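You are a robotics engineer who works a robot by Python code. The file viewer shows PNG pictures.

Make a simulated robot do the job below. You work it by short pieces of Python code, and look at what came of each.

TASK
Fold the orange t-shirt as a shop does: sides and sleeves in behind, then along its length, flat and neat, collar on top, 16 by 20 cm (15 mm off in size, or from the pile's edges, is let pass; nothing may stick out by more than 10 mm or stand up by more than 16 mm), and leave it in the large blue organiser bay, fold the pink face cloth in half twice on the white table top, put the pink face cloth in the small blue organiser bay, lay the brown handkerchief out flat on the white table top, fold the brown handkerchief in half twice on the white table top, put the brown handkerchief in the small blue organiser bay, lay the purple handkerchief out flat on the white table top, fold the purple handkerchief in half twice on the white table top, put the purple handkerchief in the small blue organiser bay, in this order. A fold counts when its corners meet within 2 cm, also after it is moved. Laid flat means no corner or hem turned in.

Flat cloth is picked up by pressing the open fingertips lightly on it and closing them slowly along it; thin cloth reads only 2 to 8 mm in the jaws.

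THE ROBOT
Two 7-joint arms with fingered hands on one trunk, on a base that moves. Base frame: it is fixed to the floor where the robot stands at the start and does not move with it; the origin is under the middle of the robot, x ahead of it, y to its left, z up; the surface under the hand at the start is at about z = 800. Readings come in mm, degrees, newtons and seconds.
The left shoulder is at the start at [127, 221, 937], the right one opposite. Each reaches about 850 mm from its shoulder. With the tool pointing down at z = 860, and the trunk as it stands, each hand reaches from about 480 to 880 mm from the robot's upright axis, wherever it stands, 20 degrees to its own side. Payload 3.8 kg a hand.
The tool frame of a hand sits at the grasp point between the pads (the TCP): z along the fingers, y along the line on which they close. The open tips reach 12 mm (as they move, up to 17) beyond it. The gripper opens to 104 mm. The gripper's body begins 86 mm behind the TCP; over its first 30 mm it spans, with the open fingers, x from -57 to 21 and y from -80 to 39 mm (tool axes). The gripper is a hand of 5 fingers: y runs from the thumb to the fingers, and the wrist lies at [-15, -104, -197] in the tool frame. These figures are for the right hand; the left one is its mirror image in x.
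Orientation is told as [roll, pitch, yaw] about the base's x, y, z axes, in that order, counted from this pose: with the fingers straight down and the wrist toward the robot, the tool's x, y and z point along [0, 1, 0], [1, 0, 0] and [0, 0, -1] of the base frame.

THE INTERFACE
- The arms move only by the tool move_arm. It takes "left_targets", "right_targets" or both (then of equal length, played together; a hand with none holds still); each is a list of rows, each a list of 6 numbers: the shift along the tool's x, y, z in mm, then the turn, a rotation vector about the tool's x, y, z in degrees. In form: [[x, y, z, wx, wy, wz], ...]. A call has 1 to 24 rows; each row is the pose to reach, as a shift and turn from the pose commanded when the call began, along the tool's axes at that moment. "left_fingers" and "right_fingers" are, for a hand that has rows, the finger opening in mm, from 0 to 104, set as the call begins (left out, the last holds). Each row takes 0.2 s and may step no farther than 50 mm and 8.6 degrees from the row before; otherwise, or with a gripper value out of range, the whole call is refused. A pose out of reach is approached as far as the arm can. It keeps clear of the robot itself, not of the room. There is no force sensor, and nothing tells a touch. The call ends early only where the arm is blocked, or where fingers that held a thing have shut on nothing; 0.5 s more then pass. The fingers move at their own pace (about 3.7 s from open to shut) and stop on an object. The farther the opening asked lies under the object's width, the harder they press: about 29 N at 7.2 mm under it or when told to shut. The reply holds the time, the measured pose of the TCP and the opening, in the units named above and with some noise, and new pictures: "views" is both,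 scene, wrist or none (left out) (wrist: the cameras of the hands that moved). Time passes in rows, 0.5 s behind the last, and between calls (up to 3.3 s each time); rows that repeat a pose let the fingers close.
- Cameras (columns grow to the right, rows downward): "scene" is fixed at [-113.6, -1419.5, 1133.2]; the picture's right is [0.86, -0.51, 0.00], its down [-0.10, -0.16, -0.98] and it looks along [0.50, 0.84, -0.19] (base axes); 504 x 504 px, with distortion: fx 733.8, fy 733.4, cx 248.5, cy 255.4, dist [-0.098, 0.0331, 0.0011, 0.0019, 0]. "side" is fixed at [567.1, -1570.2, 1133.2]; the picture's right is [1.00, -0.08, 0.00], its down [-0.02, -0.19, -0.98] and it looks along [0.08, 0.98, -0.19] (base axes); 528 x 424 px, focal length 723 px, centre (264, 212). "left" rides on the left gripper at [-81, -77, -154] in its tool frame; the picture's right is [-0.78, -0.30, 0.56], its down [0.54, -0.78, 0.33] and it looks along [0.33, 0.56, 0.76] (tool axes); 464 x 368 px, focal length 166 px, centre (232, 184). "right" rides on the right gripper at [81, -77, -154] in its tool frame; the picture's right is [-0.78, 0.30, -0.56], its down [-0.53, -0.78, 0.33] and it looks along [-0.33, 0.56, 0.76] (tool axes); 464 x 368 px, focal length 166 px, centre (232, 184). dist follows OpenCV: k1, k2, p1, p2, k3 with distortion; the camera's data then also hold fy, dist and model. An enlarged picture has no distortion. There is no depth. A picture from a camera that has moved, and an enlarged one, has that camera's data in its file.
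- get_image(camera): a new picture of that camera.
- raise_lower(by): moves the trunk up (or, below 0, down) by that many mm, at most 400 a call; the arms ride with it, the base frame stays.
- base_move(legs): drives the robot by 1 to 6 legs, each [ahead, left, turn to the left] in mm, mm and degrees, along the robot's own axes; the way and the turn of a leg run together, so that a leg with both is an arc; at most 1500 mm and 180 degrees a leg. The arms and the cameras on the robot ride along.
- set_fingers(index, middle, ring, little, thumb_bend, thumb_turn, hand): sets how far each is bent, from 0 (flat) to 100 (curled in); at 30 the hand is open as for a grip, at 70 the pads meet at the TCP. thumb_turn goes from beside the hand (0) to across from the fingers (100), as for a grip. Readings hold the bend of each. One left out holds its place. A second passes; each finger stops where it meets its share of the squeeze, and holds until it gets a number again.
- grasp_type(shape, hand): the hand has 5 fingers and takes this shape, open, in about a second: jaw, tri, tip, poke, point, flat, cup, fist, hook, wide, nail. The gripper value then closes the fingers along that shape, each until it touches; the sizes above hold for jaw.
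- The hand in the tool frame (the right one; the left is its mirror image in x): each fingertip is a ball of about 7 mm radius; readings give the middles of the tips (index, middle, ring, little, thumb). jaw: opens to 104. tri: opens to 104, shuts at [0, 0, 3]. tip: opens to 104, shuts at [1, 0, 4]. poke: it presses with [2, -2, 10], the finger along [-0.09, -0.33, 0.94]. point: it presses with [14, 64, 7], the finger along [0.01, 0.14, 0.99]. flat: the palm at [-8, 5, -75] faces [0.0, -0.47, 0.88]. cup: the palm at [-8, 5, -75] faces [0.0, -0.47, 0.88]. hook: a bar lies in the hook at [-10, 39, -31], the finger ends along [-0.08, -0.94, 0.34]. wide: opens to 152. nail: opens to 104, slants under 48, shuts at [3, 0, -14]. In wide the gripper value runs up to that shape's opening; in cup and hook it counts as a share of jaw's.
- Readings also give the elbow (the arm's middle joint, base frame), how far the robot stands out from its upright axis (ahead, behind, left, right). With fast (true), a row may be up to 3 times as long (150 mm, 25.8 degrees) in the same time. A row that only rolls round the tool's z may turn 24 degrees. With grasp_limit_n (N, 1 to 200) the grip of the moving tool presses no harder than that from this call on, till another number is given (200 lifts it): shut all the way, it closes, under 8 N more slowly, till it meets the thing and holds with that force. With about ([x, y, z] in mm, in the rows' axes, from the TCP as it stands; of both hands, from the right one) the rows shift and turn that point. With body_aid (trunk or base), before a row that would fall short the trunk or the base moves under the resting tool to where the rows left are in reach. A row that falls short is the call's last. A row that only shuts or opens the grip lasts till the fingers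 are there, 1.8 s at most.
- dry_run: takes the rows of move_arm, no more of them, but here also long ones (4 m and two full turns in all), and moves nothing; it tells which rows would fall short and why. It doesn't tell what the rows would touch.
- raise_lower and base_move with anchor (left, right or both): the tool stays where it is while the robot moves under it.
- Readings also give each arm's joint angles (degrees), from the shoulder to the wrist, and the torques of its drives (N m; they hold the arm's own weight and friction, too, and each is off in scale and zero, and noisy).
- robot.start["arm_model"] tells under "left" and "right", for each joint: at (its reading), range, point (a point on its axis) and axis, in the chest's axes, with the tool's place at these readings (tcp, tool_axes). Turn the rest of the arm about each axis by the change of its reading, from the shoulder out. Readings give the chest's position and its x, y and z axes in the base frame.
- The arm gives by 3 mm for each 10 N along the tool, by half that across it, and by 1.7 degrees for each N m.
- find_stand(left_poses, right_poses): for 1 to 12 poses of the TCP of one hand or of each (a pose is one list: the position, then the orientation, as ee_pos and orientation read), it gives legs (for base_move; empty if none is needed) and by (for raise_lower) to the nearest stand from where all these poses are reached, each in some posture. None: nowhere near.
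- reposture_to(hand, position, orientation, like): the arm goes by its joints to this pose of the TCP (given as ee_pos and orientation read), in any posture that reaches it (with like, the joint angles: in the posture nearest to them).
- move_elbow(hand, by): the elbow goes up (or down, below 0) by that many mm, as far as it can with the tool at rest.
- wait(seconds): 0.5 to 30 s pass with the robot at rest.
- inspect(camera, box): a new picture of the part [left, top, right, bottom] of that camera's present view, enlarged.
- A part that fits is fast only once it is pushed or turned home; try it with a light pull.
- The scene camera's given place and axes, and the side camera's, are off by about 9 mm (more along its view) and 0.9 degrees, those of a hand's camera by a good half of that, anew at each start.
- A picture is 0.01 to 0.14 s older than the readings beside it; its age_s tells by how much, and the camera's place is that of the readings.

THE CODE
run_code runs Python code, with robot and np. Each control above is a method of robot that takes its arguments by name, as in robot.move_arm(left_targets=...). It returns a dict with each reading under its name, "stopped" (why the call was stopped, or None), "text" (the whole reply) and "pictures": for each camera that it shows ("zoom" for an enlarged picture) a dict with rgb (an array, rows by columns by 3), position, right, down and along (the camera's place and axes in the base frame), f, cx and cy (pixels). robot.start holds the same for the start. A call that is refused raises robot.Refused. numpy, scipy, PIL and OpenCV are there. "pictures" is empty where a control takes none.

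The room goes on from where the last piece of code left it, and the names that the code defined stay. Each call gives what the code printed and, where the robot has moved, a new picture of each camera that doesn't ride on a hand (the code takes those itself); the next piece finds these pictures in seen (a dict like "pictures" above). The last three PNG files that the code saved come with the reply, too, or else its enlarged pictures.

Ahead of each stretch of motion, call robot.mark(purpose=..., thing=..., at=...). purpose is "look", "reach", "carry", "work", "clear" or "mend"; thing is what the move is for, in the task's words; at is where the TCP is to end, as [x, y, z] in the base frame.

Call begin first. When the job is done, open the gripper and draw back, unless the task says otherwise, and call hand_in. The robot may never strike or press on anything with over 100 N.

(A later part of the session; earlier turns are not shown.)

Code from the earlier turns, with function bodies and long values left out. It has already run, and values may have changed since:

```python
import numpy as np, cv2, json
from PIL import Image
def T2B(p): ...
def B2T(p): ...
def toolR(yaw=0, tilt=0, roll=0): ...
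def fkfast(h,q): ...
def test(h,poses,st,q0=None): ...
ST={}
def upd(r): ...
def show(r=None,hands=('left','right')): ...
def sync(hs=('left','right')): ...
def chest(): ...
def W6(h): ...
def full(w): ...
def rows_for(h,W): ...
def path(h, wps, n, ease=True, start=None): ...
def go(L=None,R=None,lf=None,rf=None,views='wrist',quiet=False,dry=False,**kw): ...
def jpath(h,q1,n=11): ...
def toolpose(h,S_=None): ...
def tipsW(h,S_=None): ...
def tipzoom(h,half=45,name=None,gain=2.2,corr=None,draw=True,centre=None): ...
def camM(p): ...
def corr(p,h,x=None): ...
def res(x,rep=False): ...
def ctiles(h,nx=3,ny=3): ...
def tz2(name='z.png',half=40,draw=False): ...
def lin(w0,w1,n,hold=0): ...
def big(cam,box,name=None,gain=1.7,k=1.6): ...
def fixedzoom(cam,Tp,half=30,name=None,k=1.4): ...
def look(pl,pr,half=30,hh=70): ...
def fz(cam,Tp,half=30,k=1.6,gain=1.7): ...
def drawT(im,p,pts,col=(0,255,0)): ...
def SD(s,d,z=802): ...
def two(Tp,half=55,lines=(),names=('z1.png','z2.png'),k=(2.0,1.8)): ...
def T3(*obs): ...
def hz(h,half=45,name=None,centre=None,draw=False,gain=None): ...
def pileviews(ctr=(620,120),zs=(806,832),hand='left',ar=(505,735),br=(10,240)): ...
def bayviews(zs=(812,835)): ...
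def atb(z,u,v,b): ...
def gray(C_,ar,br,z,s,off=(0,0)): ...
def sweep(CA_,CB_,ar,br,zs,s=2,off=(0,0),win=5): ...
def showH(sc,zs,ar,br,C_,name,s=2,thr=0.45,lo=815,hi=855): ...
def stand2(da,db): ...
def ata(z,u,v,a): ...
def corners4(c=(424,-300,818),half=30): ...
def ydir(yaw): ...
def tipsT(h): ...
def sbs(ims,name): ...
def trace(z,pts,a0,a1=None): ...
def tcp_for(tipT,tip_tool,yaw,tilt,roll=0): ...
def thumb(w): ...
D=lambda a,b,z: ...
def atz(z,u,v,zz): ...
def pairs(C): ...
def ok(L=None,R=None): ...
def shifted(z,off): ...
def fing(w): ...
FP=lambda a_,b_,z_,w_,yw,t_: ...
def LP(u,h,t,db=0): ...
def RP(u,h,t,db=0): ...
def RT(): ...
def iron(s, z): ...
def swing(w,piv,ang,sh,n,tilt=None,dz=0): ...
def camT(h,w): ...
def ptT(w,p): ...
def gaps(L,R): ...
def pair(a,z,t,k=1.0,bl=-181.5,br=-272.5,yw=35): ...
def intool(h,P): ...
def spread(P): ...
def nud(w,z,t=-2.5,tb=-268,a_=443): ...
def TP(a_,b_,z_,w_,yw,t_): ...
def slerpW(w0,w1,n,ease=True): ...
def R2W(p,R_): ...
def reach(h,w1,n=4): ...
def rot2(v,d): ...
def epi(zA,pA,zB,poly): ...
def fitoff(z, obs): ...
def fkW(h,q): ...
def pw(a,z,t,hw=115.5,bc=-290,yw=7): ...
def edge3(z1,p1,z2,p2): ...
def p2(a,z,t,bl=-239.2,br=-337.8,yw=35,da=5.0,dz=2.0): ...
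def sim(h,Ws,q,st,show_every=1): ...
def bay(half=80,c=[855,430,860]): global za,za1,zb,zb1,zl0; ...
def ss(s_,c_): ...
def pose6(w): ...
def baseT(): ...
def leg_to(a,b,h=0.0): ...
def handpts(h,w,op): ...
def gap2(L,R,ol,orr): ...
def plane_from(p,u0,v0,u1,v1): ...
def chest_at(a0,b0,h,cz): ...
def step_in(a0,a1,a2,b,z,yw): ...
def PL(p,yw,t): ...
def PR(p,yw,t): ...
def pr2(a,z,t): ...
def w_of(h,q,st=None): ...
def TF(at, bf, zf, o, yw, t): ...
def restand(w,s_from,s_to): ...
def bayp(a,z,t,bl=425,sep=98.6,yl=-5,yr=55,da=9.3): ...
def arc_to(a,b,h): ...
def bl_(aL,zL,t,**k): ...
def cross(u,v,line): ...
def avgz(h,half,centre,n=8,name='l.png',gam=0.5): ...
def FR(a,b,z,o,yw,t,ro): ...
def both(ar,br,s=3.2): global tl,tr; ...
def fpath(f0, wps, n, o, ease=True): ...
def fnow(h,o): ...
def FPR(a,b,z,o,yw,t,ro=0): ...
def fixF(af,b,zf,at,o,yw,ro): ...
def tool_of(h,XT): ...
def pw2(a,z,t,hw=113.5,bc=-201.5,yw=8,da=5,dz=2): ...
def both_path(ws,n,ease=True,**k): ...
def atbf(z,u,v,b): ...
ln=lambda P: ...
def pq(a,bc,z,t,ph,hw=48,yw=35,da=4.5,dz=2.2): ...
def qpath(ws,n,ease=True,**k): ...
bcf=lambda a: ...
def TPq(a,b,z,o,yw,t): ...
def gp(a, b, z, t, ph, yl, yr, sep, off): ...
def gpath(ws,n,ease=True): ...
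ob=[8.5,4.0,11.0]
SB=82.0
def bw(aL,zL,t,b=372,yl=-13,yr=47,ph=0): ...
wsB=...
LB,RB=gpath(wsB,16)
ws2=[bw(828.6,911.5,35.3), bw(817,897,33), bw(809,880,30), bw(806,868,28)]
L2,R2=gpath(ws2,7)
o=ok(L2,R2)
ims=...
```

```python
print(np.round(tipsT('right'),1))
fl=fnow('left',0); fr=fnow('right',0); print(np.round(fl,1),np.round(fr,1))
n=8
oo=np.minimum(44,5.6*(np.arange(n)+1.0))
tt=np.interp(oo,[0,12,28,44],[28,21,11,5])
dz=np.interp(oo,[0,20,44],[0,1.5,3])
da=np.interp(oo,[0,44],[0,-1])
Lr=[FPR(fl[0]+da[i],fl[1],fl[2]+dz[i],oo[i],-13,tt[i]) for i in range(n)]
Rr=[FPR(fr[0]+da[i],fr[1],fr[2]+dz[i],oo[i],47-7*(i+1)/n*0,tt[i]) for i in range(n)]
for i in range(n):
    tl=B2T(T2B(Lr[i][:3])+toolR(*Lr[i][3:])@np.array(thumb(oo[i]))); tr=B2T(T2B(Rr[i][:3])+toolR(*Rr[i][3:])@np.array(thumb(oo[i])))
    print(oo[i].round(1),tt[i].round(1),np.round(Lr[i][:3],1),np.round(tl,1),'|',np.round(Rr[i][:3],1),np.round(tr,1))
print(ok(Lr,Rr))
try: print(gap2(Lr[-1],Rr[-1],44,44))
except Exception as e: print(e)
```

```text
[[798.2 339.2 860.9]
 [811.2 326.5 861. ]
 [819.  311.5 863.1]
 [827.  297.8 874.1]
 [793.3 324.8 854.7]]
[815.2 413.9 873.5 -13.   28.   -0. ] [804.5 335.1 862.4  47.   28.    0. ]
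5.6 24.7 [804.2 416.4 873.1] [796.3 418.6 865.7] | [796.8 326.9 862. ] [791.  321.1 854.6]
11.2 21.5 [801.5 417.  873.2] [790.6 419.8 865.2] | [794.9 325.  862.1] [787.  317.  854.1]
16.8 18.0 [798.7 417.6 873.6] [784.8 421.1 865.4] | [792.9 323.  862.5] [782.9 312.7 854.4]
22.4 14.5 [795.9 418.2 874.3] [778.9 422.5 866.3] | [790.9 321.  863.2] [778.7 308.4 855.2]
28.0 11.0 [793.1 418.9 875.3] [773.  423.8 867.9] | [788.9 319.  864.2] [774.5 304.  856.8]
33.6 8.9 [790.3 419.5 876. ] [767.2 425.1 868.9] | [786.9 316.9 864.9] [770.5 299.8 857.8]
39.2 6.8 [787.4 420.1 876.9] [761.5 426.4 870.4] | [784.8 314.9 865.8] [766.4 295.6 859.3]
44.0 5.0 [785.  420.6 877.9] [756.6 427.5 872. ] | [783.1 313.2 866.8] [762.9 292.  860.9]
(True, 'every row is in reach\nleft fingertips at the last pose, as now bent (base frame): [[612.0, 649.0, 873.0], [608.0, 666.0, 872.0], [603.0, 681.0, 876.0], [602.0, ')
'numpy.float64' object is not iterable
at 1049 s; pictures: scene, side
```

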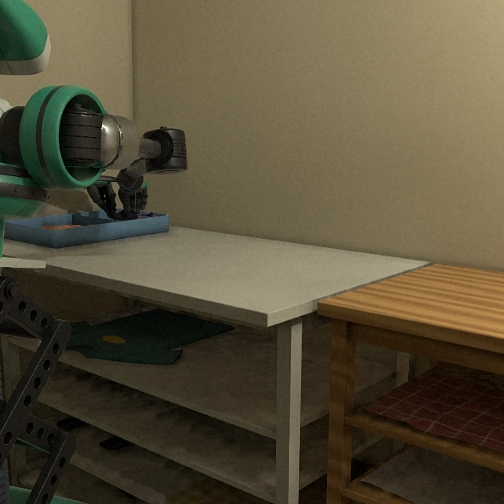

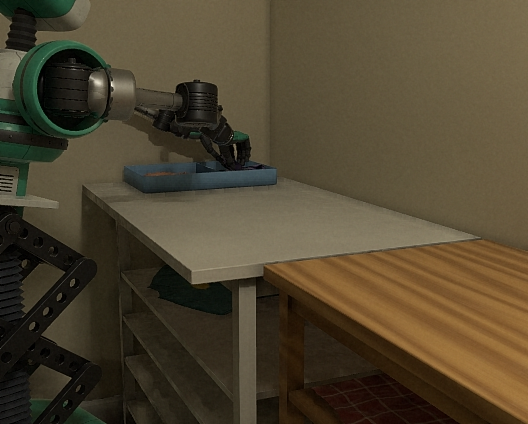

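```python
n=8
oo=np.minimum(44,5.6*(np.arange(n)+1.0)+3)
tt=np.interp(oo,[0,12,28,44],[28,22,12,6])
dz=np.interp(oo,[0,20,44],[0,1.5,2.5])
da=np.interp(oo,[0,44],[0,-2])
Lr=[FPR(fl[0]+da[i],fl[1],fl[2]+dz[i],oo[i],-13,tt[i]) for i in range(n)]
Rr=[FPR(fr[0]+da[i],fr[1],fr[2]+dz[i],oo[i],47,tt[i]) for i in range(n)]
print(gap2(Lr,Rr,44,44))
o=ok(Lr,Rr); print(o[0])
if o[0]:
    robot.mark(purpose='clear',thing='purple handkerchief',at=T2B(Lr[-1][:3]).tolist())
    go(Lr,Rr,44,44)
    zl,iml=hz('left',110,name='hl.png',centre=[815,375,860])
    zr,imr=hz('right',110,name='hr.png',centre=[815,375,860])
    zs,ims=fz('side',[830,372,865],40,k=2.0); Image.fromarray(ims).save('z1.png')
```

```text
[54, 54, 53, 52, 52, 53, 53, 53]
True
t 1051.1 base [108.4, 54.2, 39.5] chest [132.2, 71.3, 1104.4] 11.5
left T [784.1 421.4 876. ] rpyT [  0.   -5.8 -13. ] w 44.6 q [117, 14, -148, 42, -8, 33, 139] elb [ 356.  394. 1149.]
right T [781.2 314.6 865.1] rpyT [ 0.  -5.8 47.1] w 43.0 q [102, 5, -102, 48, 82, -41, 25] elb [ 535.  -63. 1095.]
    left meas-cmd [ 0.1  0.7 -0.8] tips [[-6.0, 29.0, 4.0], [11.2, 28.7, 4.4], [28.0, 29.7, 0.0], [-0.7, -30.4, 1.8]] tq [13.47, -0.12, 4.15, -4.52, 0.42, -0.51, -0.03]
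    right meas-cmd [-0.9  1.4 -0.7] tips [[6.7, 29.7, 3.5], [-10.8, 29.0, 4.4], [-27.1, 28.9, 1.1], [-0.2, -30.6, 3.4]] tq [16.31, 2.11, 8.16, -1.39, -0.21, 0.91, 0.1]
at 1051 s; pictures: scene, side, hl.png, hr.png, z1.png
```

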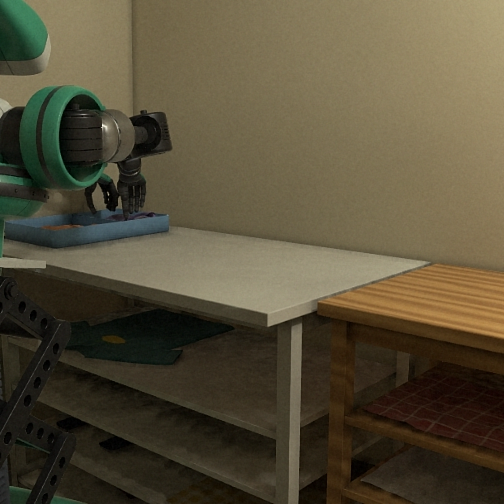

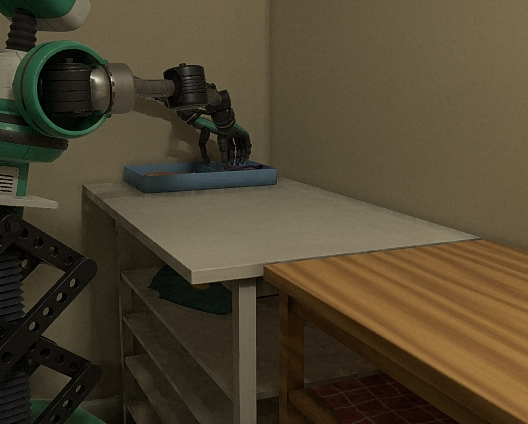

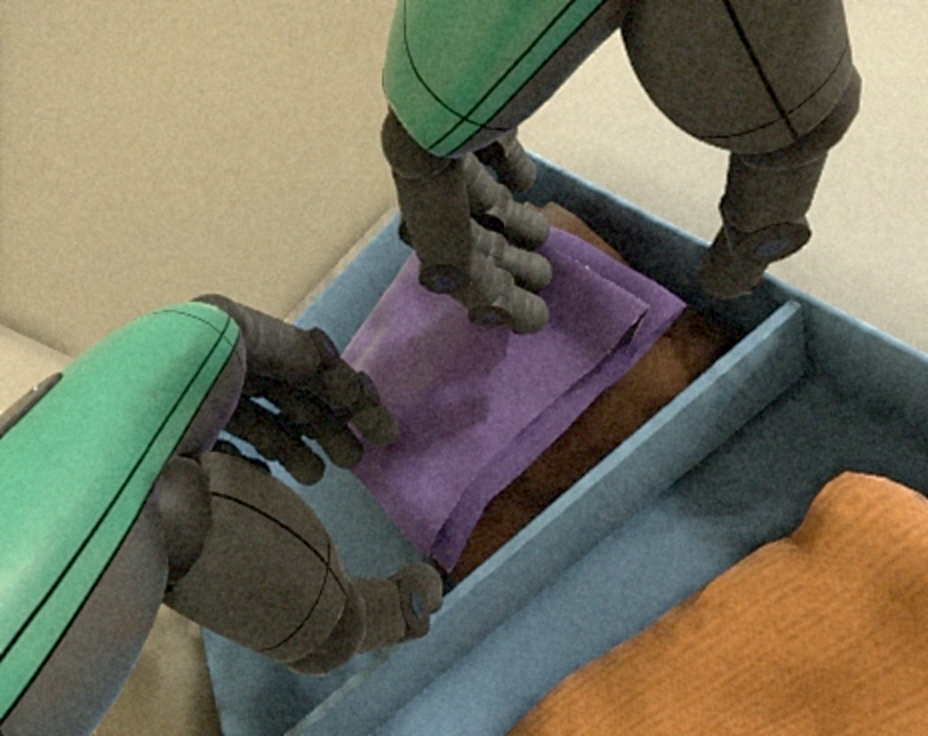

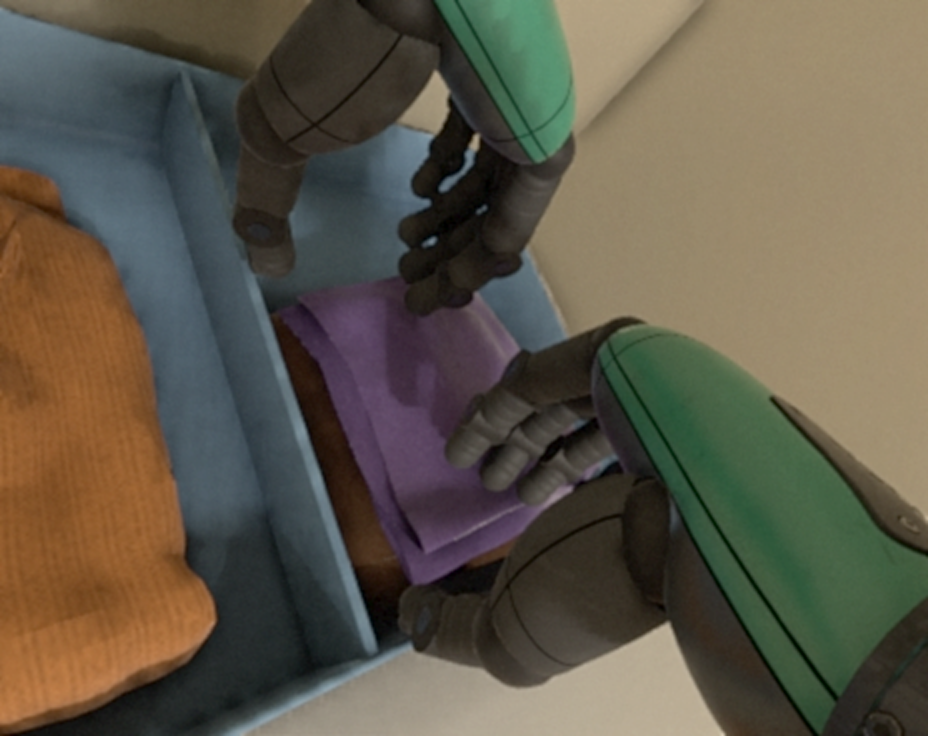

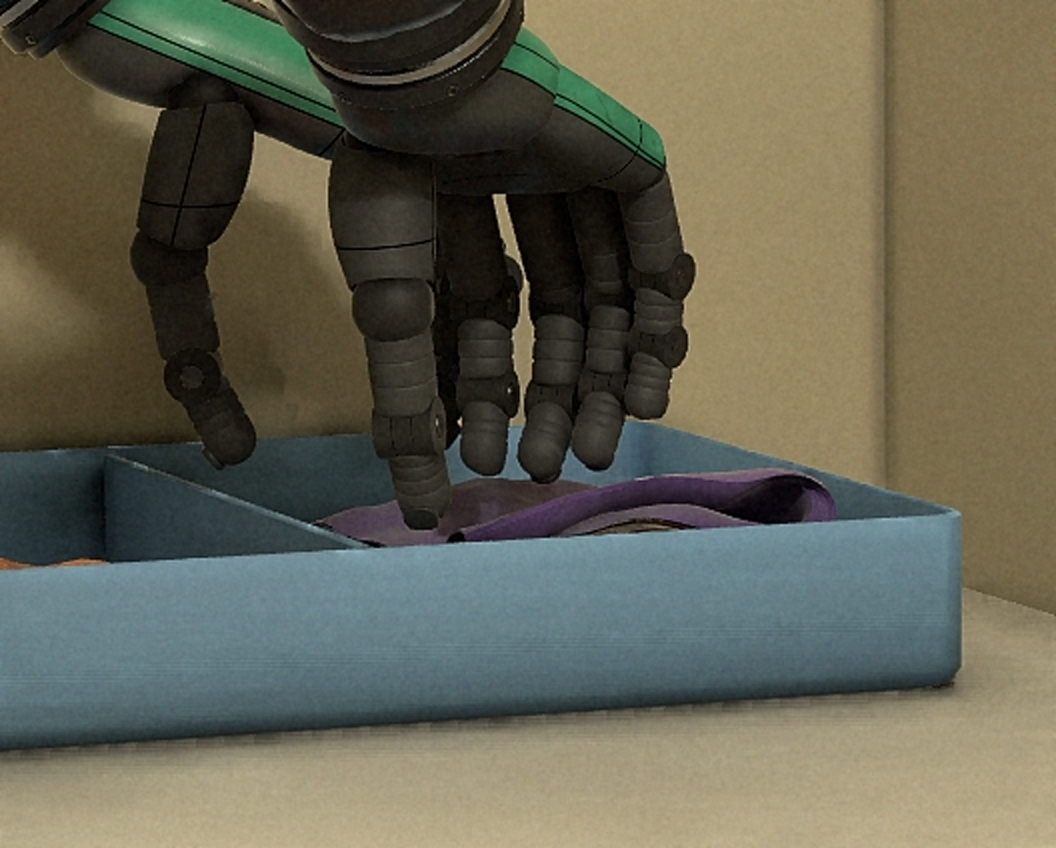

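```python
zl1,im1=hz('left',30,name='c1.png',centre=[778,432,848])
zr1,im2=hz('right',30,name='c2.png',centre=[770,428,837])
zl2,im3=hz('left',30,name='c3.png',centre=[782,318,852])
```

```text
at 1051 s; pictures: c1.png, c2.png, c3.png
```

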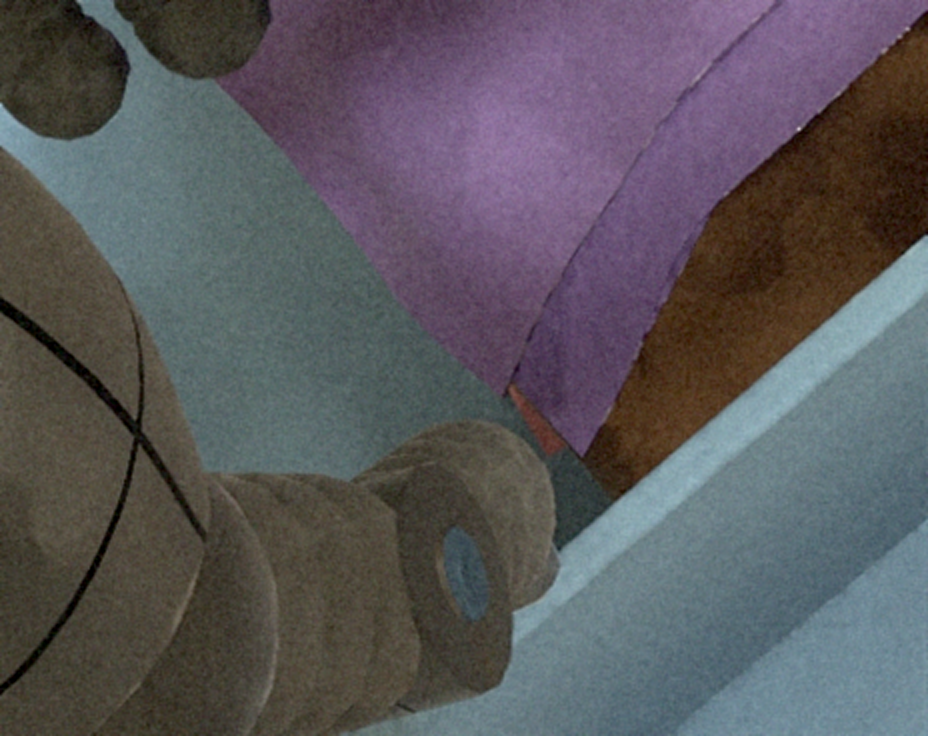

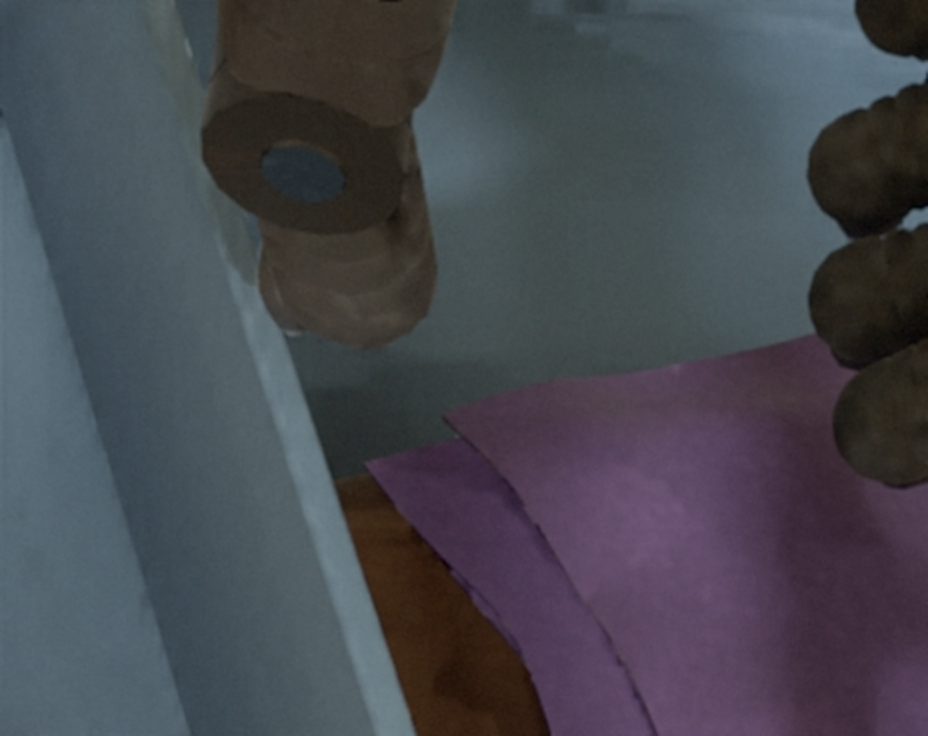

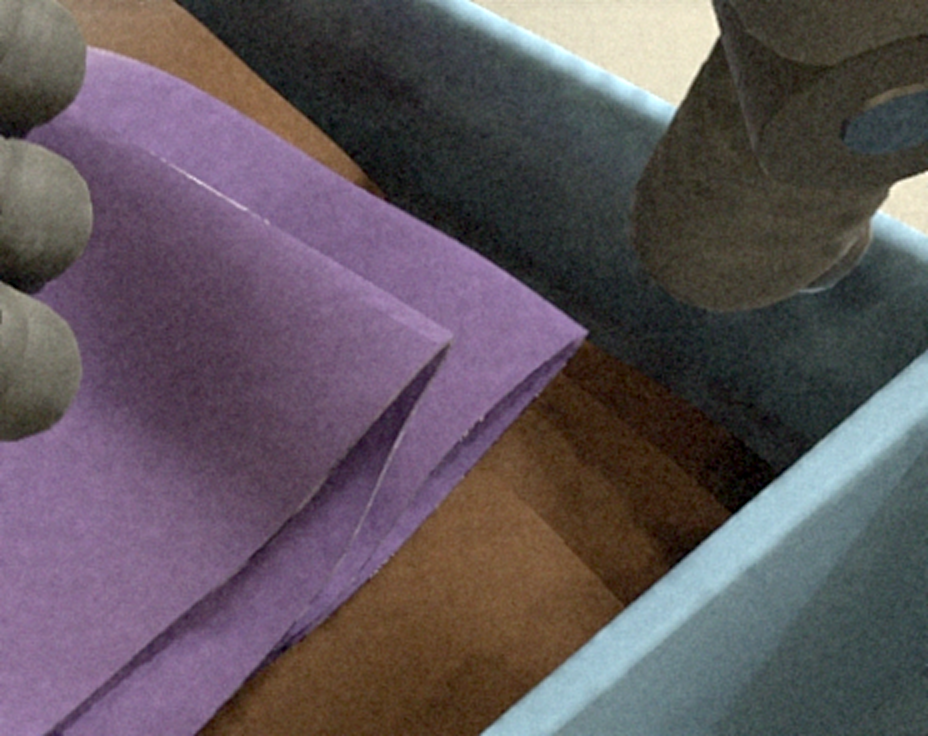

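```python
zr2,im4=hz('right',30,name='c4.png',centre=[772,314,841])
sr=shifted(zr1,[-8.5,-4,-11])
A=T3((zl1,503/2,394/2),(sr,444/2,416/2))
B=T3((zl1,584/2,457/2),(sr,364/2,463/2))
print(A-B,np.linalg.norm(A-B))
```

```text
[774.2 427.7 850.5] [array([-3. , -5.9]), array([-5.8,  0.1])]
[767.6 426.7 842.6] [array([-2.8, -5.7]), array([-5.6,  0. ])]
[6.65016763 1.03967495 7.85157983] 10.341806388974819
at 1051 s; pictures: c4.png
```

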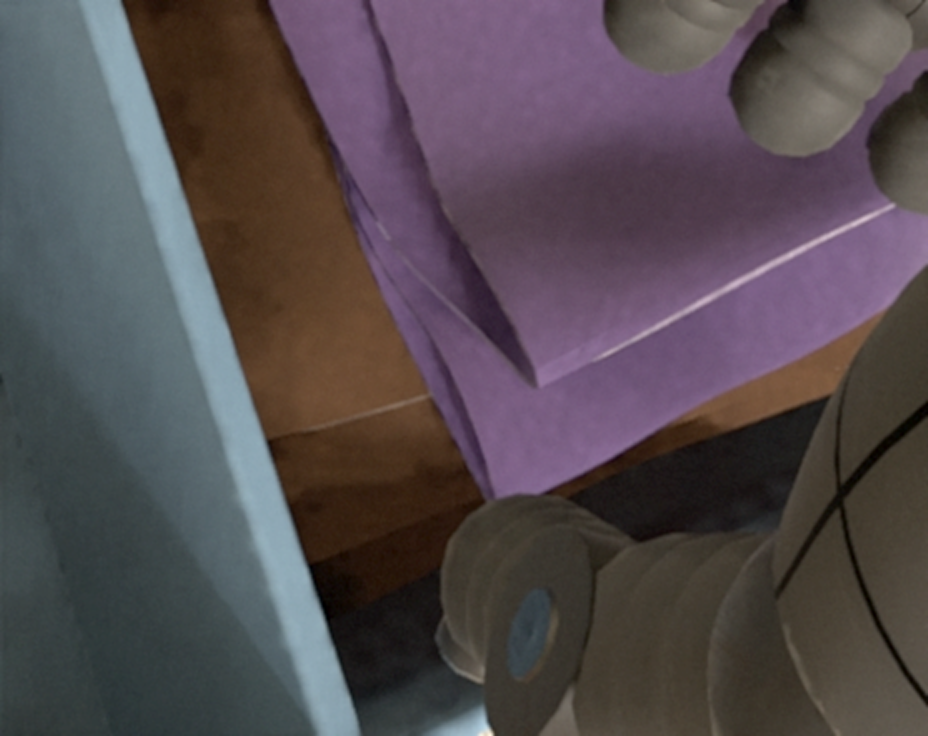

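```python
sr2=shifted(zr2,[-8.5,-4,-11])
A2=T3((zl2,452/2,340/2),(sr2,538/2,388/2))
B2=T3((zl2,587/2,334/2),(sr2,493/2,505/2))
print(A2-B2,np.linalg.norm(A2-B2))
za,ia=hz('left',14,name='c1.png',centre=[771,428,846])
zb,ib=hz('right',14,name='c2.png',centre=[764,424,836])
zc,ic=hz('left',70,name='c3.png',centre=[810,375,855])
```

```text
[787.1 314.5 853.5] [array([-5.8, -8.4]), array([-8.9,  1.6])]
[782.5 305.5 846.2] [array([-5.4, -7.5]), array([-8.1,  1.5])]
[4.64654122 9.03081488 7.37008506] 12.54847068543748
at 1051 s; pictures: c1.png, c2.png, c3.png
```

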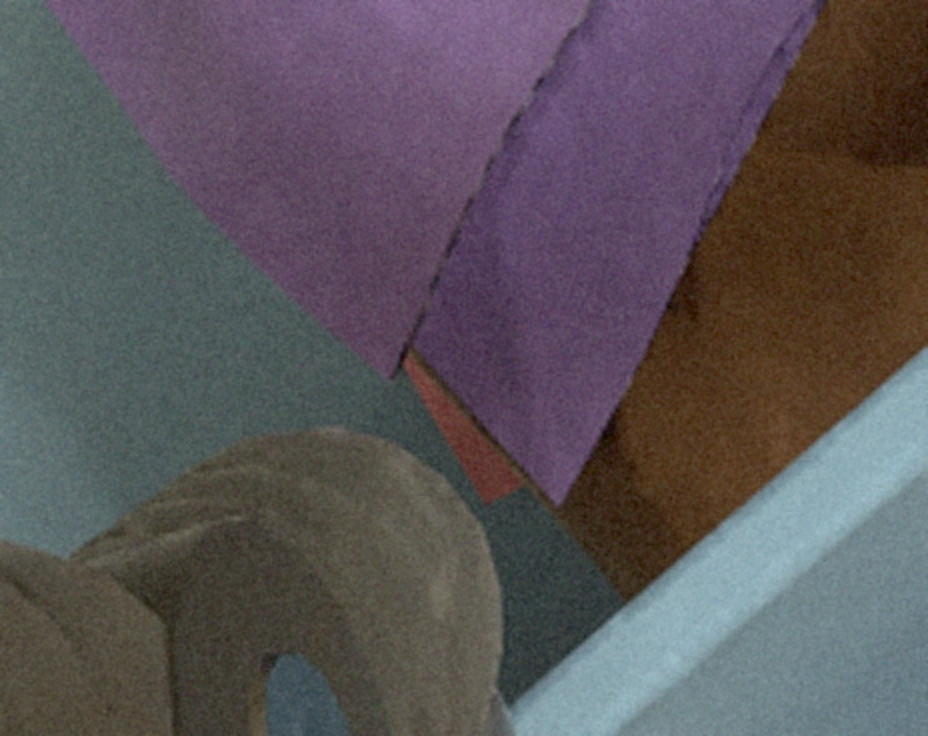

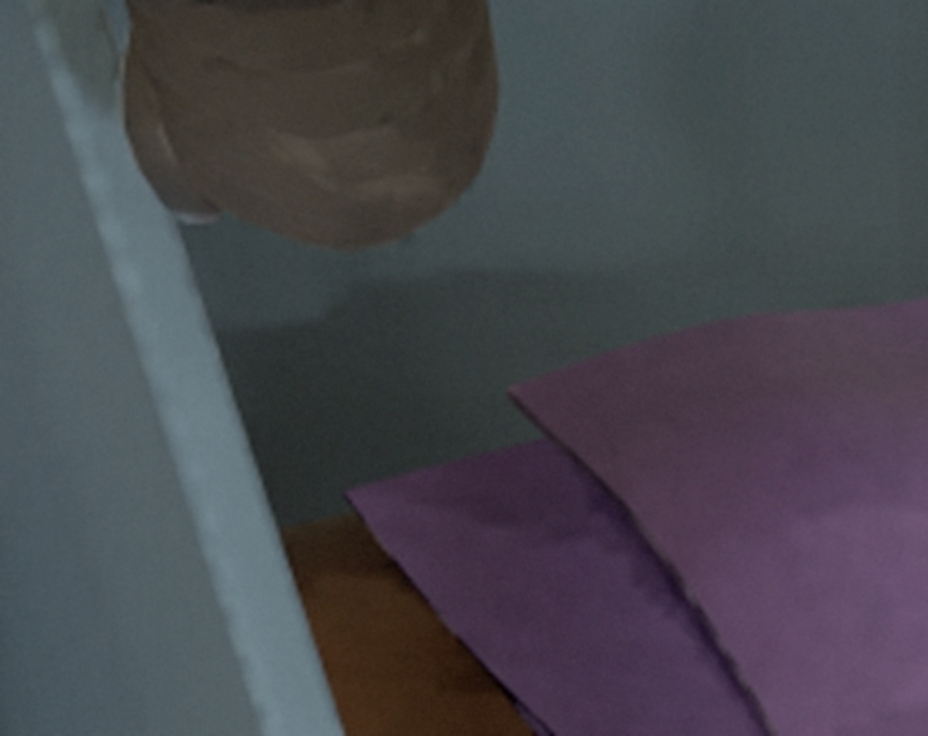

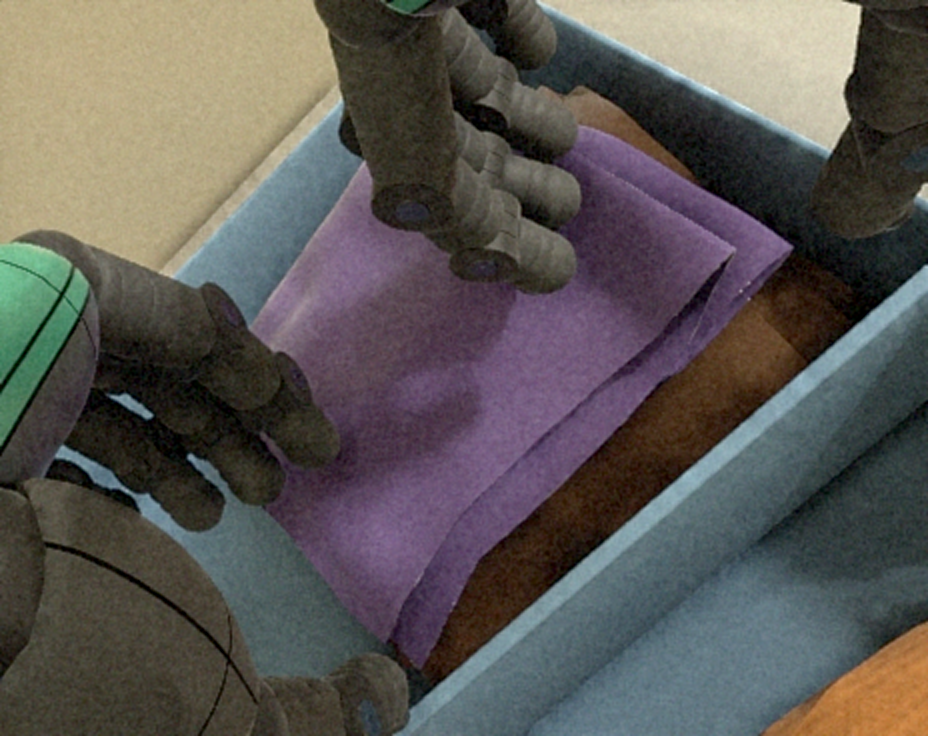

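```python
print([ (j['range']) for j in robot.start['arm_model']['left']['joints']] if 'joints' in robot.start['arm_model']['left'] else robot.start['arm_model']['left'].keys())
for endL,endR in (([650,410,1000,-5,12],[640,200,990,35,10]),([640,400,1000,0,20],[630,190,990,30,12]),([620,400,1000,5,5],[620,190,990,30,5])):
    Lw=path('left',[[778,421,915,-13,8],[735,417,970,-10,11],endL],10)
    Rw=path('right',[[775,310,905,47,7],[730,270,960,42,9],endR],10)
    print(ok(Lw,Rw),gap2(Lw,Rw,90,90))
```

```text
dict_keys(['at', 'range', 'point', 'axis', 'slides', 'tcp', 'tool_axes'])
(True, 'every row is in reach\nleft fingertips at the last pose, as now bent (base frame): [[511.0, 601.0, 1002.0], [507.0, 618.0, 1002.0], [502.0, 633.0, 1006.0], [498.') [44, 47, 54, 69, 87, 103, 114, 122, 128, 133]
(True, 'every row is in reach\nleft fingertips at the last pose, as now bent (base frame): [[504.0, 591.0, 1006.0], [498.0, 607.0, 1006.0], [492.0, 622.0, 1010.0], [485.') [44, 47, 57, 74, 93, 104, 109, 112, 113, 114]
(False, 'left hand would fall short: row 10 (row 10: joint 5, 7 at its end (1 is at the shoulder); short by 5.0 mm and 1.0 degrees; another posture of the arm reaches th') [44, 47, 57, 75, 93, 99, 100, 101, 102, 103]
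at 1051 s; pictures: scene, side
```

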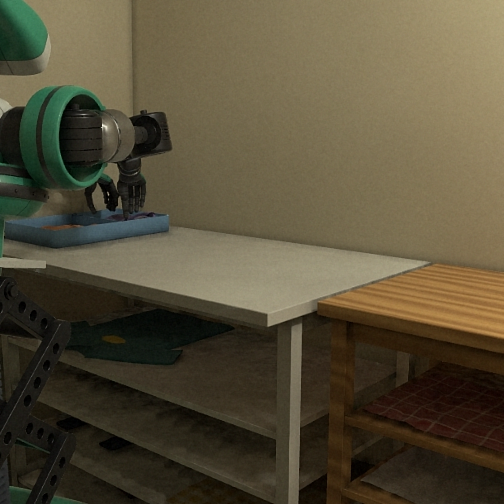

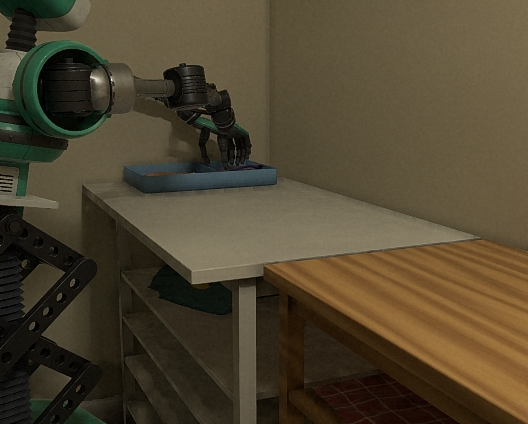

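```python
for endL,endR in (([690,380,1000,-3,20],[660,170,990,32,14]),([700,350,1010,0,22],[680,140,1000,32,18])):
    Lw=path('left',[[779,420,915,-13,9],[750,405,970,-9,15],endL],10)
    Rw=path('right',[[775,308,905,47,7],[735,255,960,42,10],endR],10)
    r=go(Lw,Rw,dry=True); print(gap2(Lw,Rw,90,90))
    sim('left',Lw,np.array(ST['left_joint angles']),stand2(0,0),3)
```

```text
every row is in reach
left fingertips at the last pose, as now bent (base frame): [[558.0, 587.0, 1006.0], [553.0, 603.0, 1006.0], [547.0, 618.0, 1010.0], [541.0, 633.0, 1022.0], [502.0, 577.0, 988.0]]
right fingertips at the last pose, as now bent (base frame): [[581.0, 403.0, 993.0], [595.0, 392.0, 993.0], [607.0, 381.0, 996.0], [618.0, 370.0, 1009.0], [550.0, 354.0, 980.0]]
[44, 48, 60, 79, 99, 116, 123, 127, 130, 132]
[783. 421. 889. -13.   7.   0.] err 0 0 [ 118.   15. -145.   45.  -12.   32.  140.] elb [ 351.  400. 1156.] wr [ 663.  464. 1072.]
[769. 416. 942. -12.  12.   0.] err 0 0 [ 129.   22. -145.   60.  -16.   26.  145.] elb [ 318.  421. 1202.] wr [ 633.  460. 1114.]
[730. 396. 985.  -7.  17.   0.] err 2 2 [ 141.   31. -145.   81.  -40.   15.  170.] elb [ 265.  446. 1242.] wr [ 578.  437. 1143.]
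[ 690.  380. 1000.   -3.   20.    0.] err 10 8 [ 146.   39. -145.   91.  -42.   13.  170.] elb [ 226.  468. 1247.] wr [ 539.  441. 1150.]
every row is in reach
left fingertips at the last pose, as now bent (base frame): [[577.0, 563.0, 1017.0], [571.0, 579.0, 1017.0], [565.0, 594.0, 1020.0], [557.0, 608.0, 1032.0], [522.0, 551.0, 997.0]]
right fingertips at the last pose, as now bent (base frame): [[610.0, 381.0, 1005.0], [623.0, 370.0, 1005.0], [635.0, 359.0, 1008.0], [646.0, 347.0, 1021.0], [579.0, 333.0, 988.0]]
[44, 49, 63, 83, 103, 118, 124, 127, 129, 129]
[783. 421. 890. -13.   7.   0.] err 0 0 [ 118.   16. -145.   45.  -12.   32.  140.] elb [ 350.  400. 1157.] wr [ 662.  464. 1073.]
[766. 414. 948. -11.  12.   0.] err 0 0 [ 130.   23. -145.   62.  -18.   24.  147.] elb [ 312.  424. 1208.] wr [ 627.  458. 1118.]
[728. 385. 993.  -5.  18.   0.] err 5 4 [ 142.   31. -145.   83.  -39.   14.  170.] elb [ 262.  446. 1246.] wr [ 575.  432. 1147.]
[ 700.  350. 1010.    0.   22.    0.] err 14 12 [ 146.   35. -145.   91.  -37.   10.  170.] elb [ 238.  455. 1255.] wr [ 549.  419. 1154.]
at 1051 s; pictures: scene, side
```

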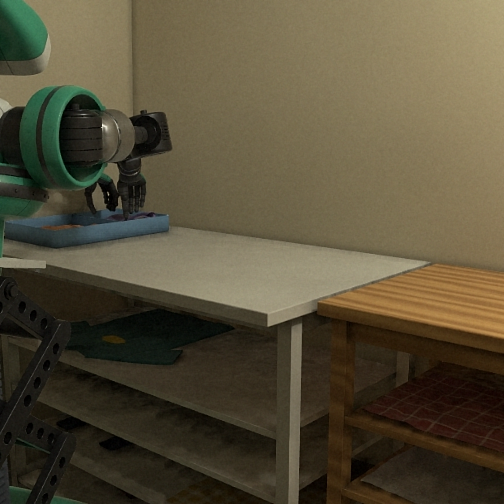

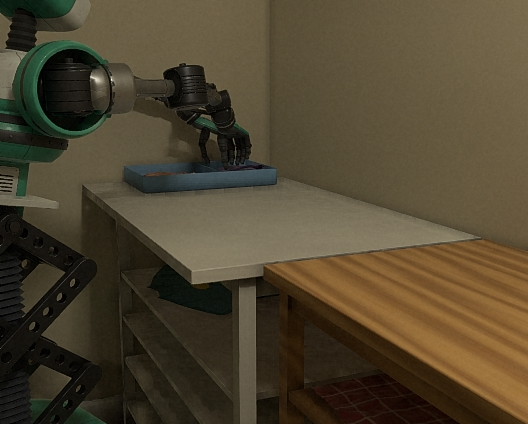

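```python
Lw=path('left',[[782,420,915,-12,9],[765,405,975,-8,16]],7)
Rw=path('right',[[778,308,905,47,7],[755,265,965,42,12]],7)
o=ok(Lw,Rw); print(o[0],gap2(Lw,Rw,90,90))
sim('left',Lw,np.array(ST['left_joint angles']),stand2(0,0),3)
if o[0]:
    robot.mark(purpose='clear',thing='purple handkerchief',at=T2B(Lw[-1][:3]).tolist())
    go(Lw,Rw,90,90)
    zl,iml=hz('left',75,name='hl.png',centre=[815,385,850])
    zr,imr=hz('right',75,name='hr.png',centre=[815,385,845])
    zs,ims=fz('side',[830,372,855],32,k=2.0); Image.fromarray(ims).save('z1.png')
```

```text
True [44, 47, 52, 60, 68, 77, 84]
[784. 421. 888. -13.   7.   0.] err 0 0 [ 118.   15. -145.   44.  -13.   33.  141.] elb [ 351.  399. 1155.] wr [ 663.  463. 1071.]
[778. 417. 939. -11.  11.   0.] err 0 0 [ 127.   20. -145.   56.  -16.   26.  146.] elb [ 327.  414. 1195.] wr [ 642.  459. 1111.]
[765. 405. 975.  -8.  16.   0.] err 0 0 [ 135.   24. -145.   69.  -27.   18.  159.] elb [ 298.  427. 1227.] wr [ 614.  442. 1136.]
t 1052.8 base [108.4, 54.2, 39.5] chest [131.6, 70.7, 1105.2] 11.4
left T [764.9 405.8 974.6] rpyT [  0.  -16.2  -7.9] w 89.0 q [135, 24, -145, 70, -27, 18, 159] elb [ 298.  428. 1228.]
right T [754.  265.6 964.9] rpyT [ -0.2 -12.2  41.9] w 91.4 q [117, 21, -106, 79, 70, -45, 50] elb [ 545. -150. 1166.]
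    left meas-cmd [-0.1  0.8 -0.4] tips [[-6.7, 52.2, 3.9], [10.6, 52.8, 3.5], [27.6, 51.7, -0.4], [0.5, -54.6, 2.5]] tq [11.97, -1.37, 6.51, -4.4, 0.31, -0.64, 0.07]
    right meas-cmd [-1.   0.6 -0.1] tips [[5.9, 52.4, 3.4], [-10.6, 51.8, 4.6], [-26.9, 53.2, 0.4], [-0.5, -52.8, 2.6]] tq [15.13, 2.2, 10.17, -2.89, -0.43, 0.61, 0.03]
at 1053 s; pictures: scene, side, hl.png, hr.png, z1.png
```

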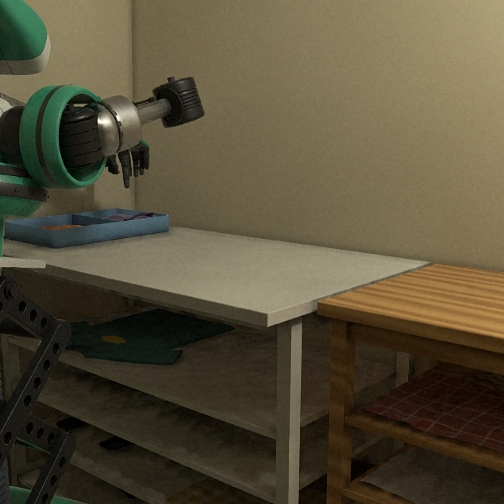

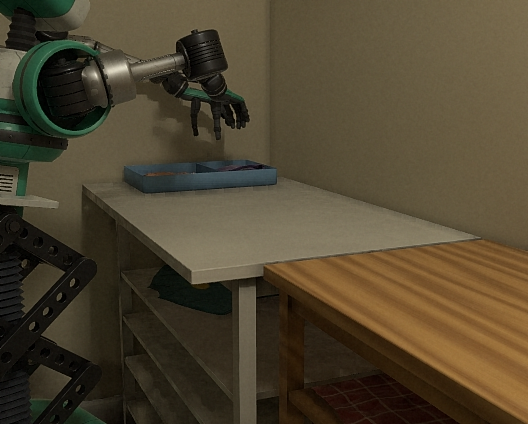

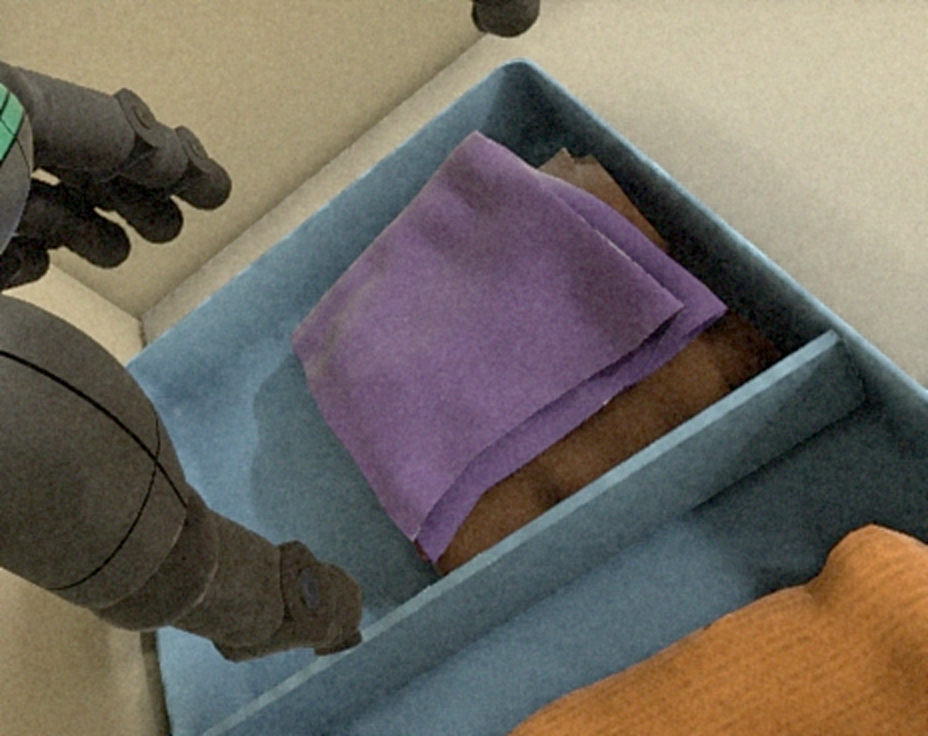

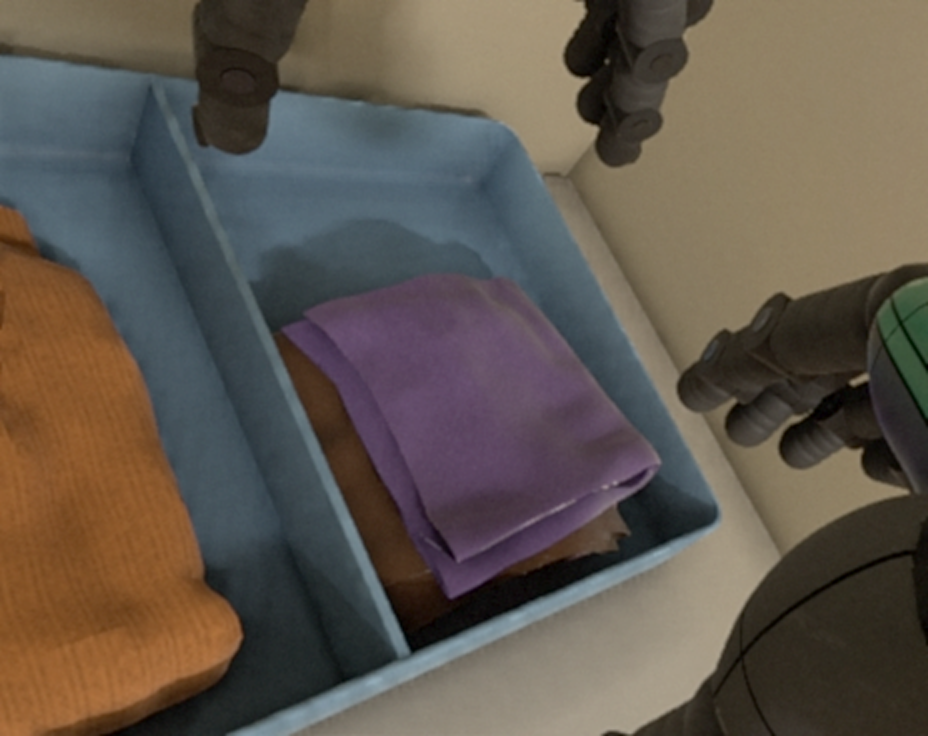

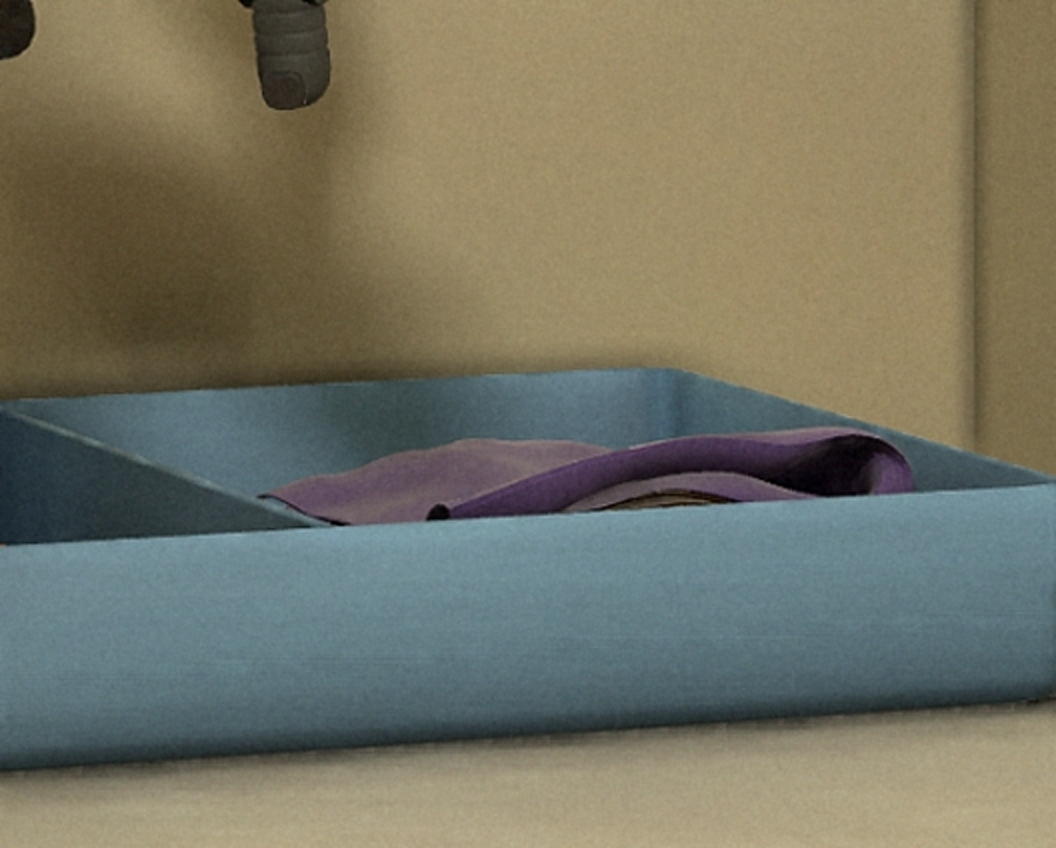

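```python
endp=T2B(np.array([765,406,975])-150*np.array([np.cos(np.radians(20.5)),np.sin(np.radians(20.5)),0]))
robot.mark(purpose='clear',thing='blue organiser',at=endp.tolist())
r=robot.base_move(legs=[[-150,0,0]]); show(r); sync()
zl,iml=hz('left',95,name='hl.png',centre=[670,410,830])
zr,imr=hz('right',95,name='hr.png',centre=[670,410,825])
zs,ims=fz('side',[720,400,840],62,k=2.0); Image.fromarray(ims).save('z1.png')
```

```text
t 1054.8 base [-9.4, -44.8, 39.2] chest [13.4, -25.3, 1105.2] 11.5
left T [623.4 351.1 973.8] rpyT [ -0.  -16.1  -8.1] w 89.0 q [135, 24, -145, 69, -27, 18, 158] elb [ 155.  374. 1228.]
right T [611.8 210.6 964.4] rpyT [ -0.2 -12.   41.7] w 91.4 q [117, 21, -106, 79, 70, -45, 50] elb [ 400. -203. 1166.]
at 1055 s; pictures: scene, side, hl.png, hr.png, z1.png
```

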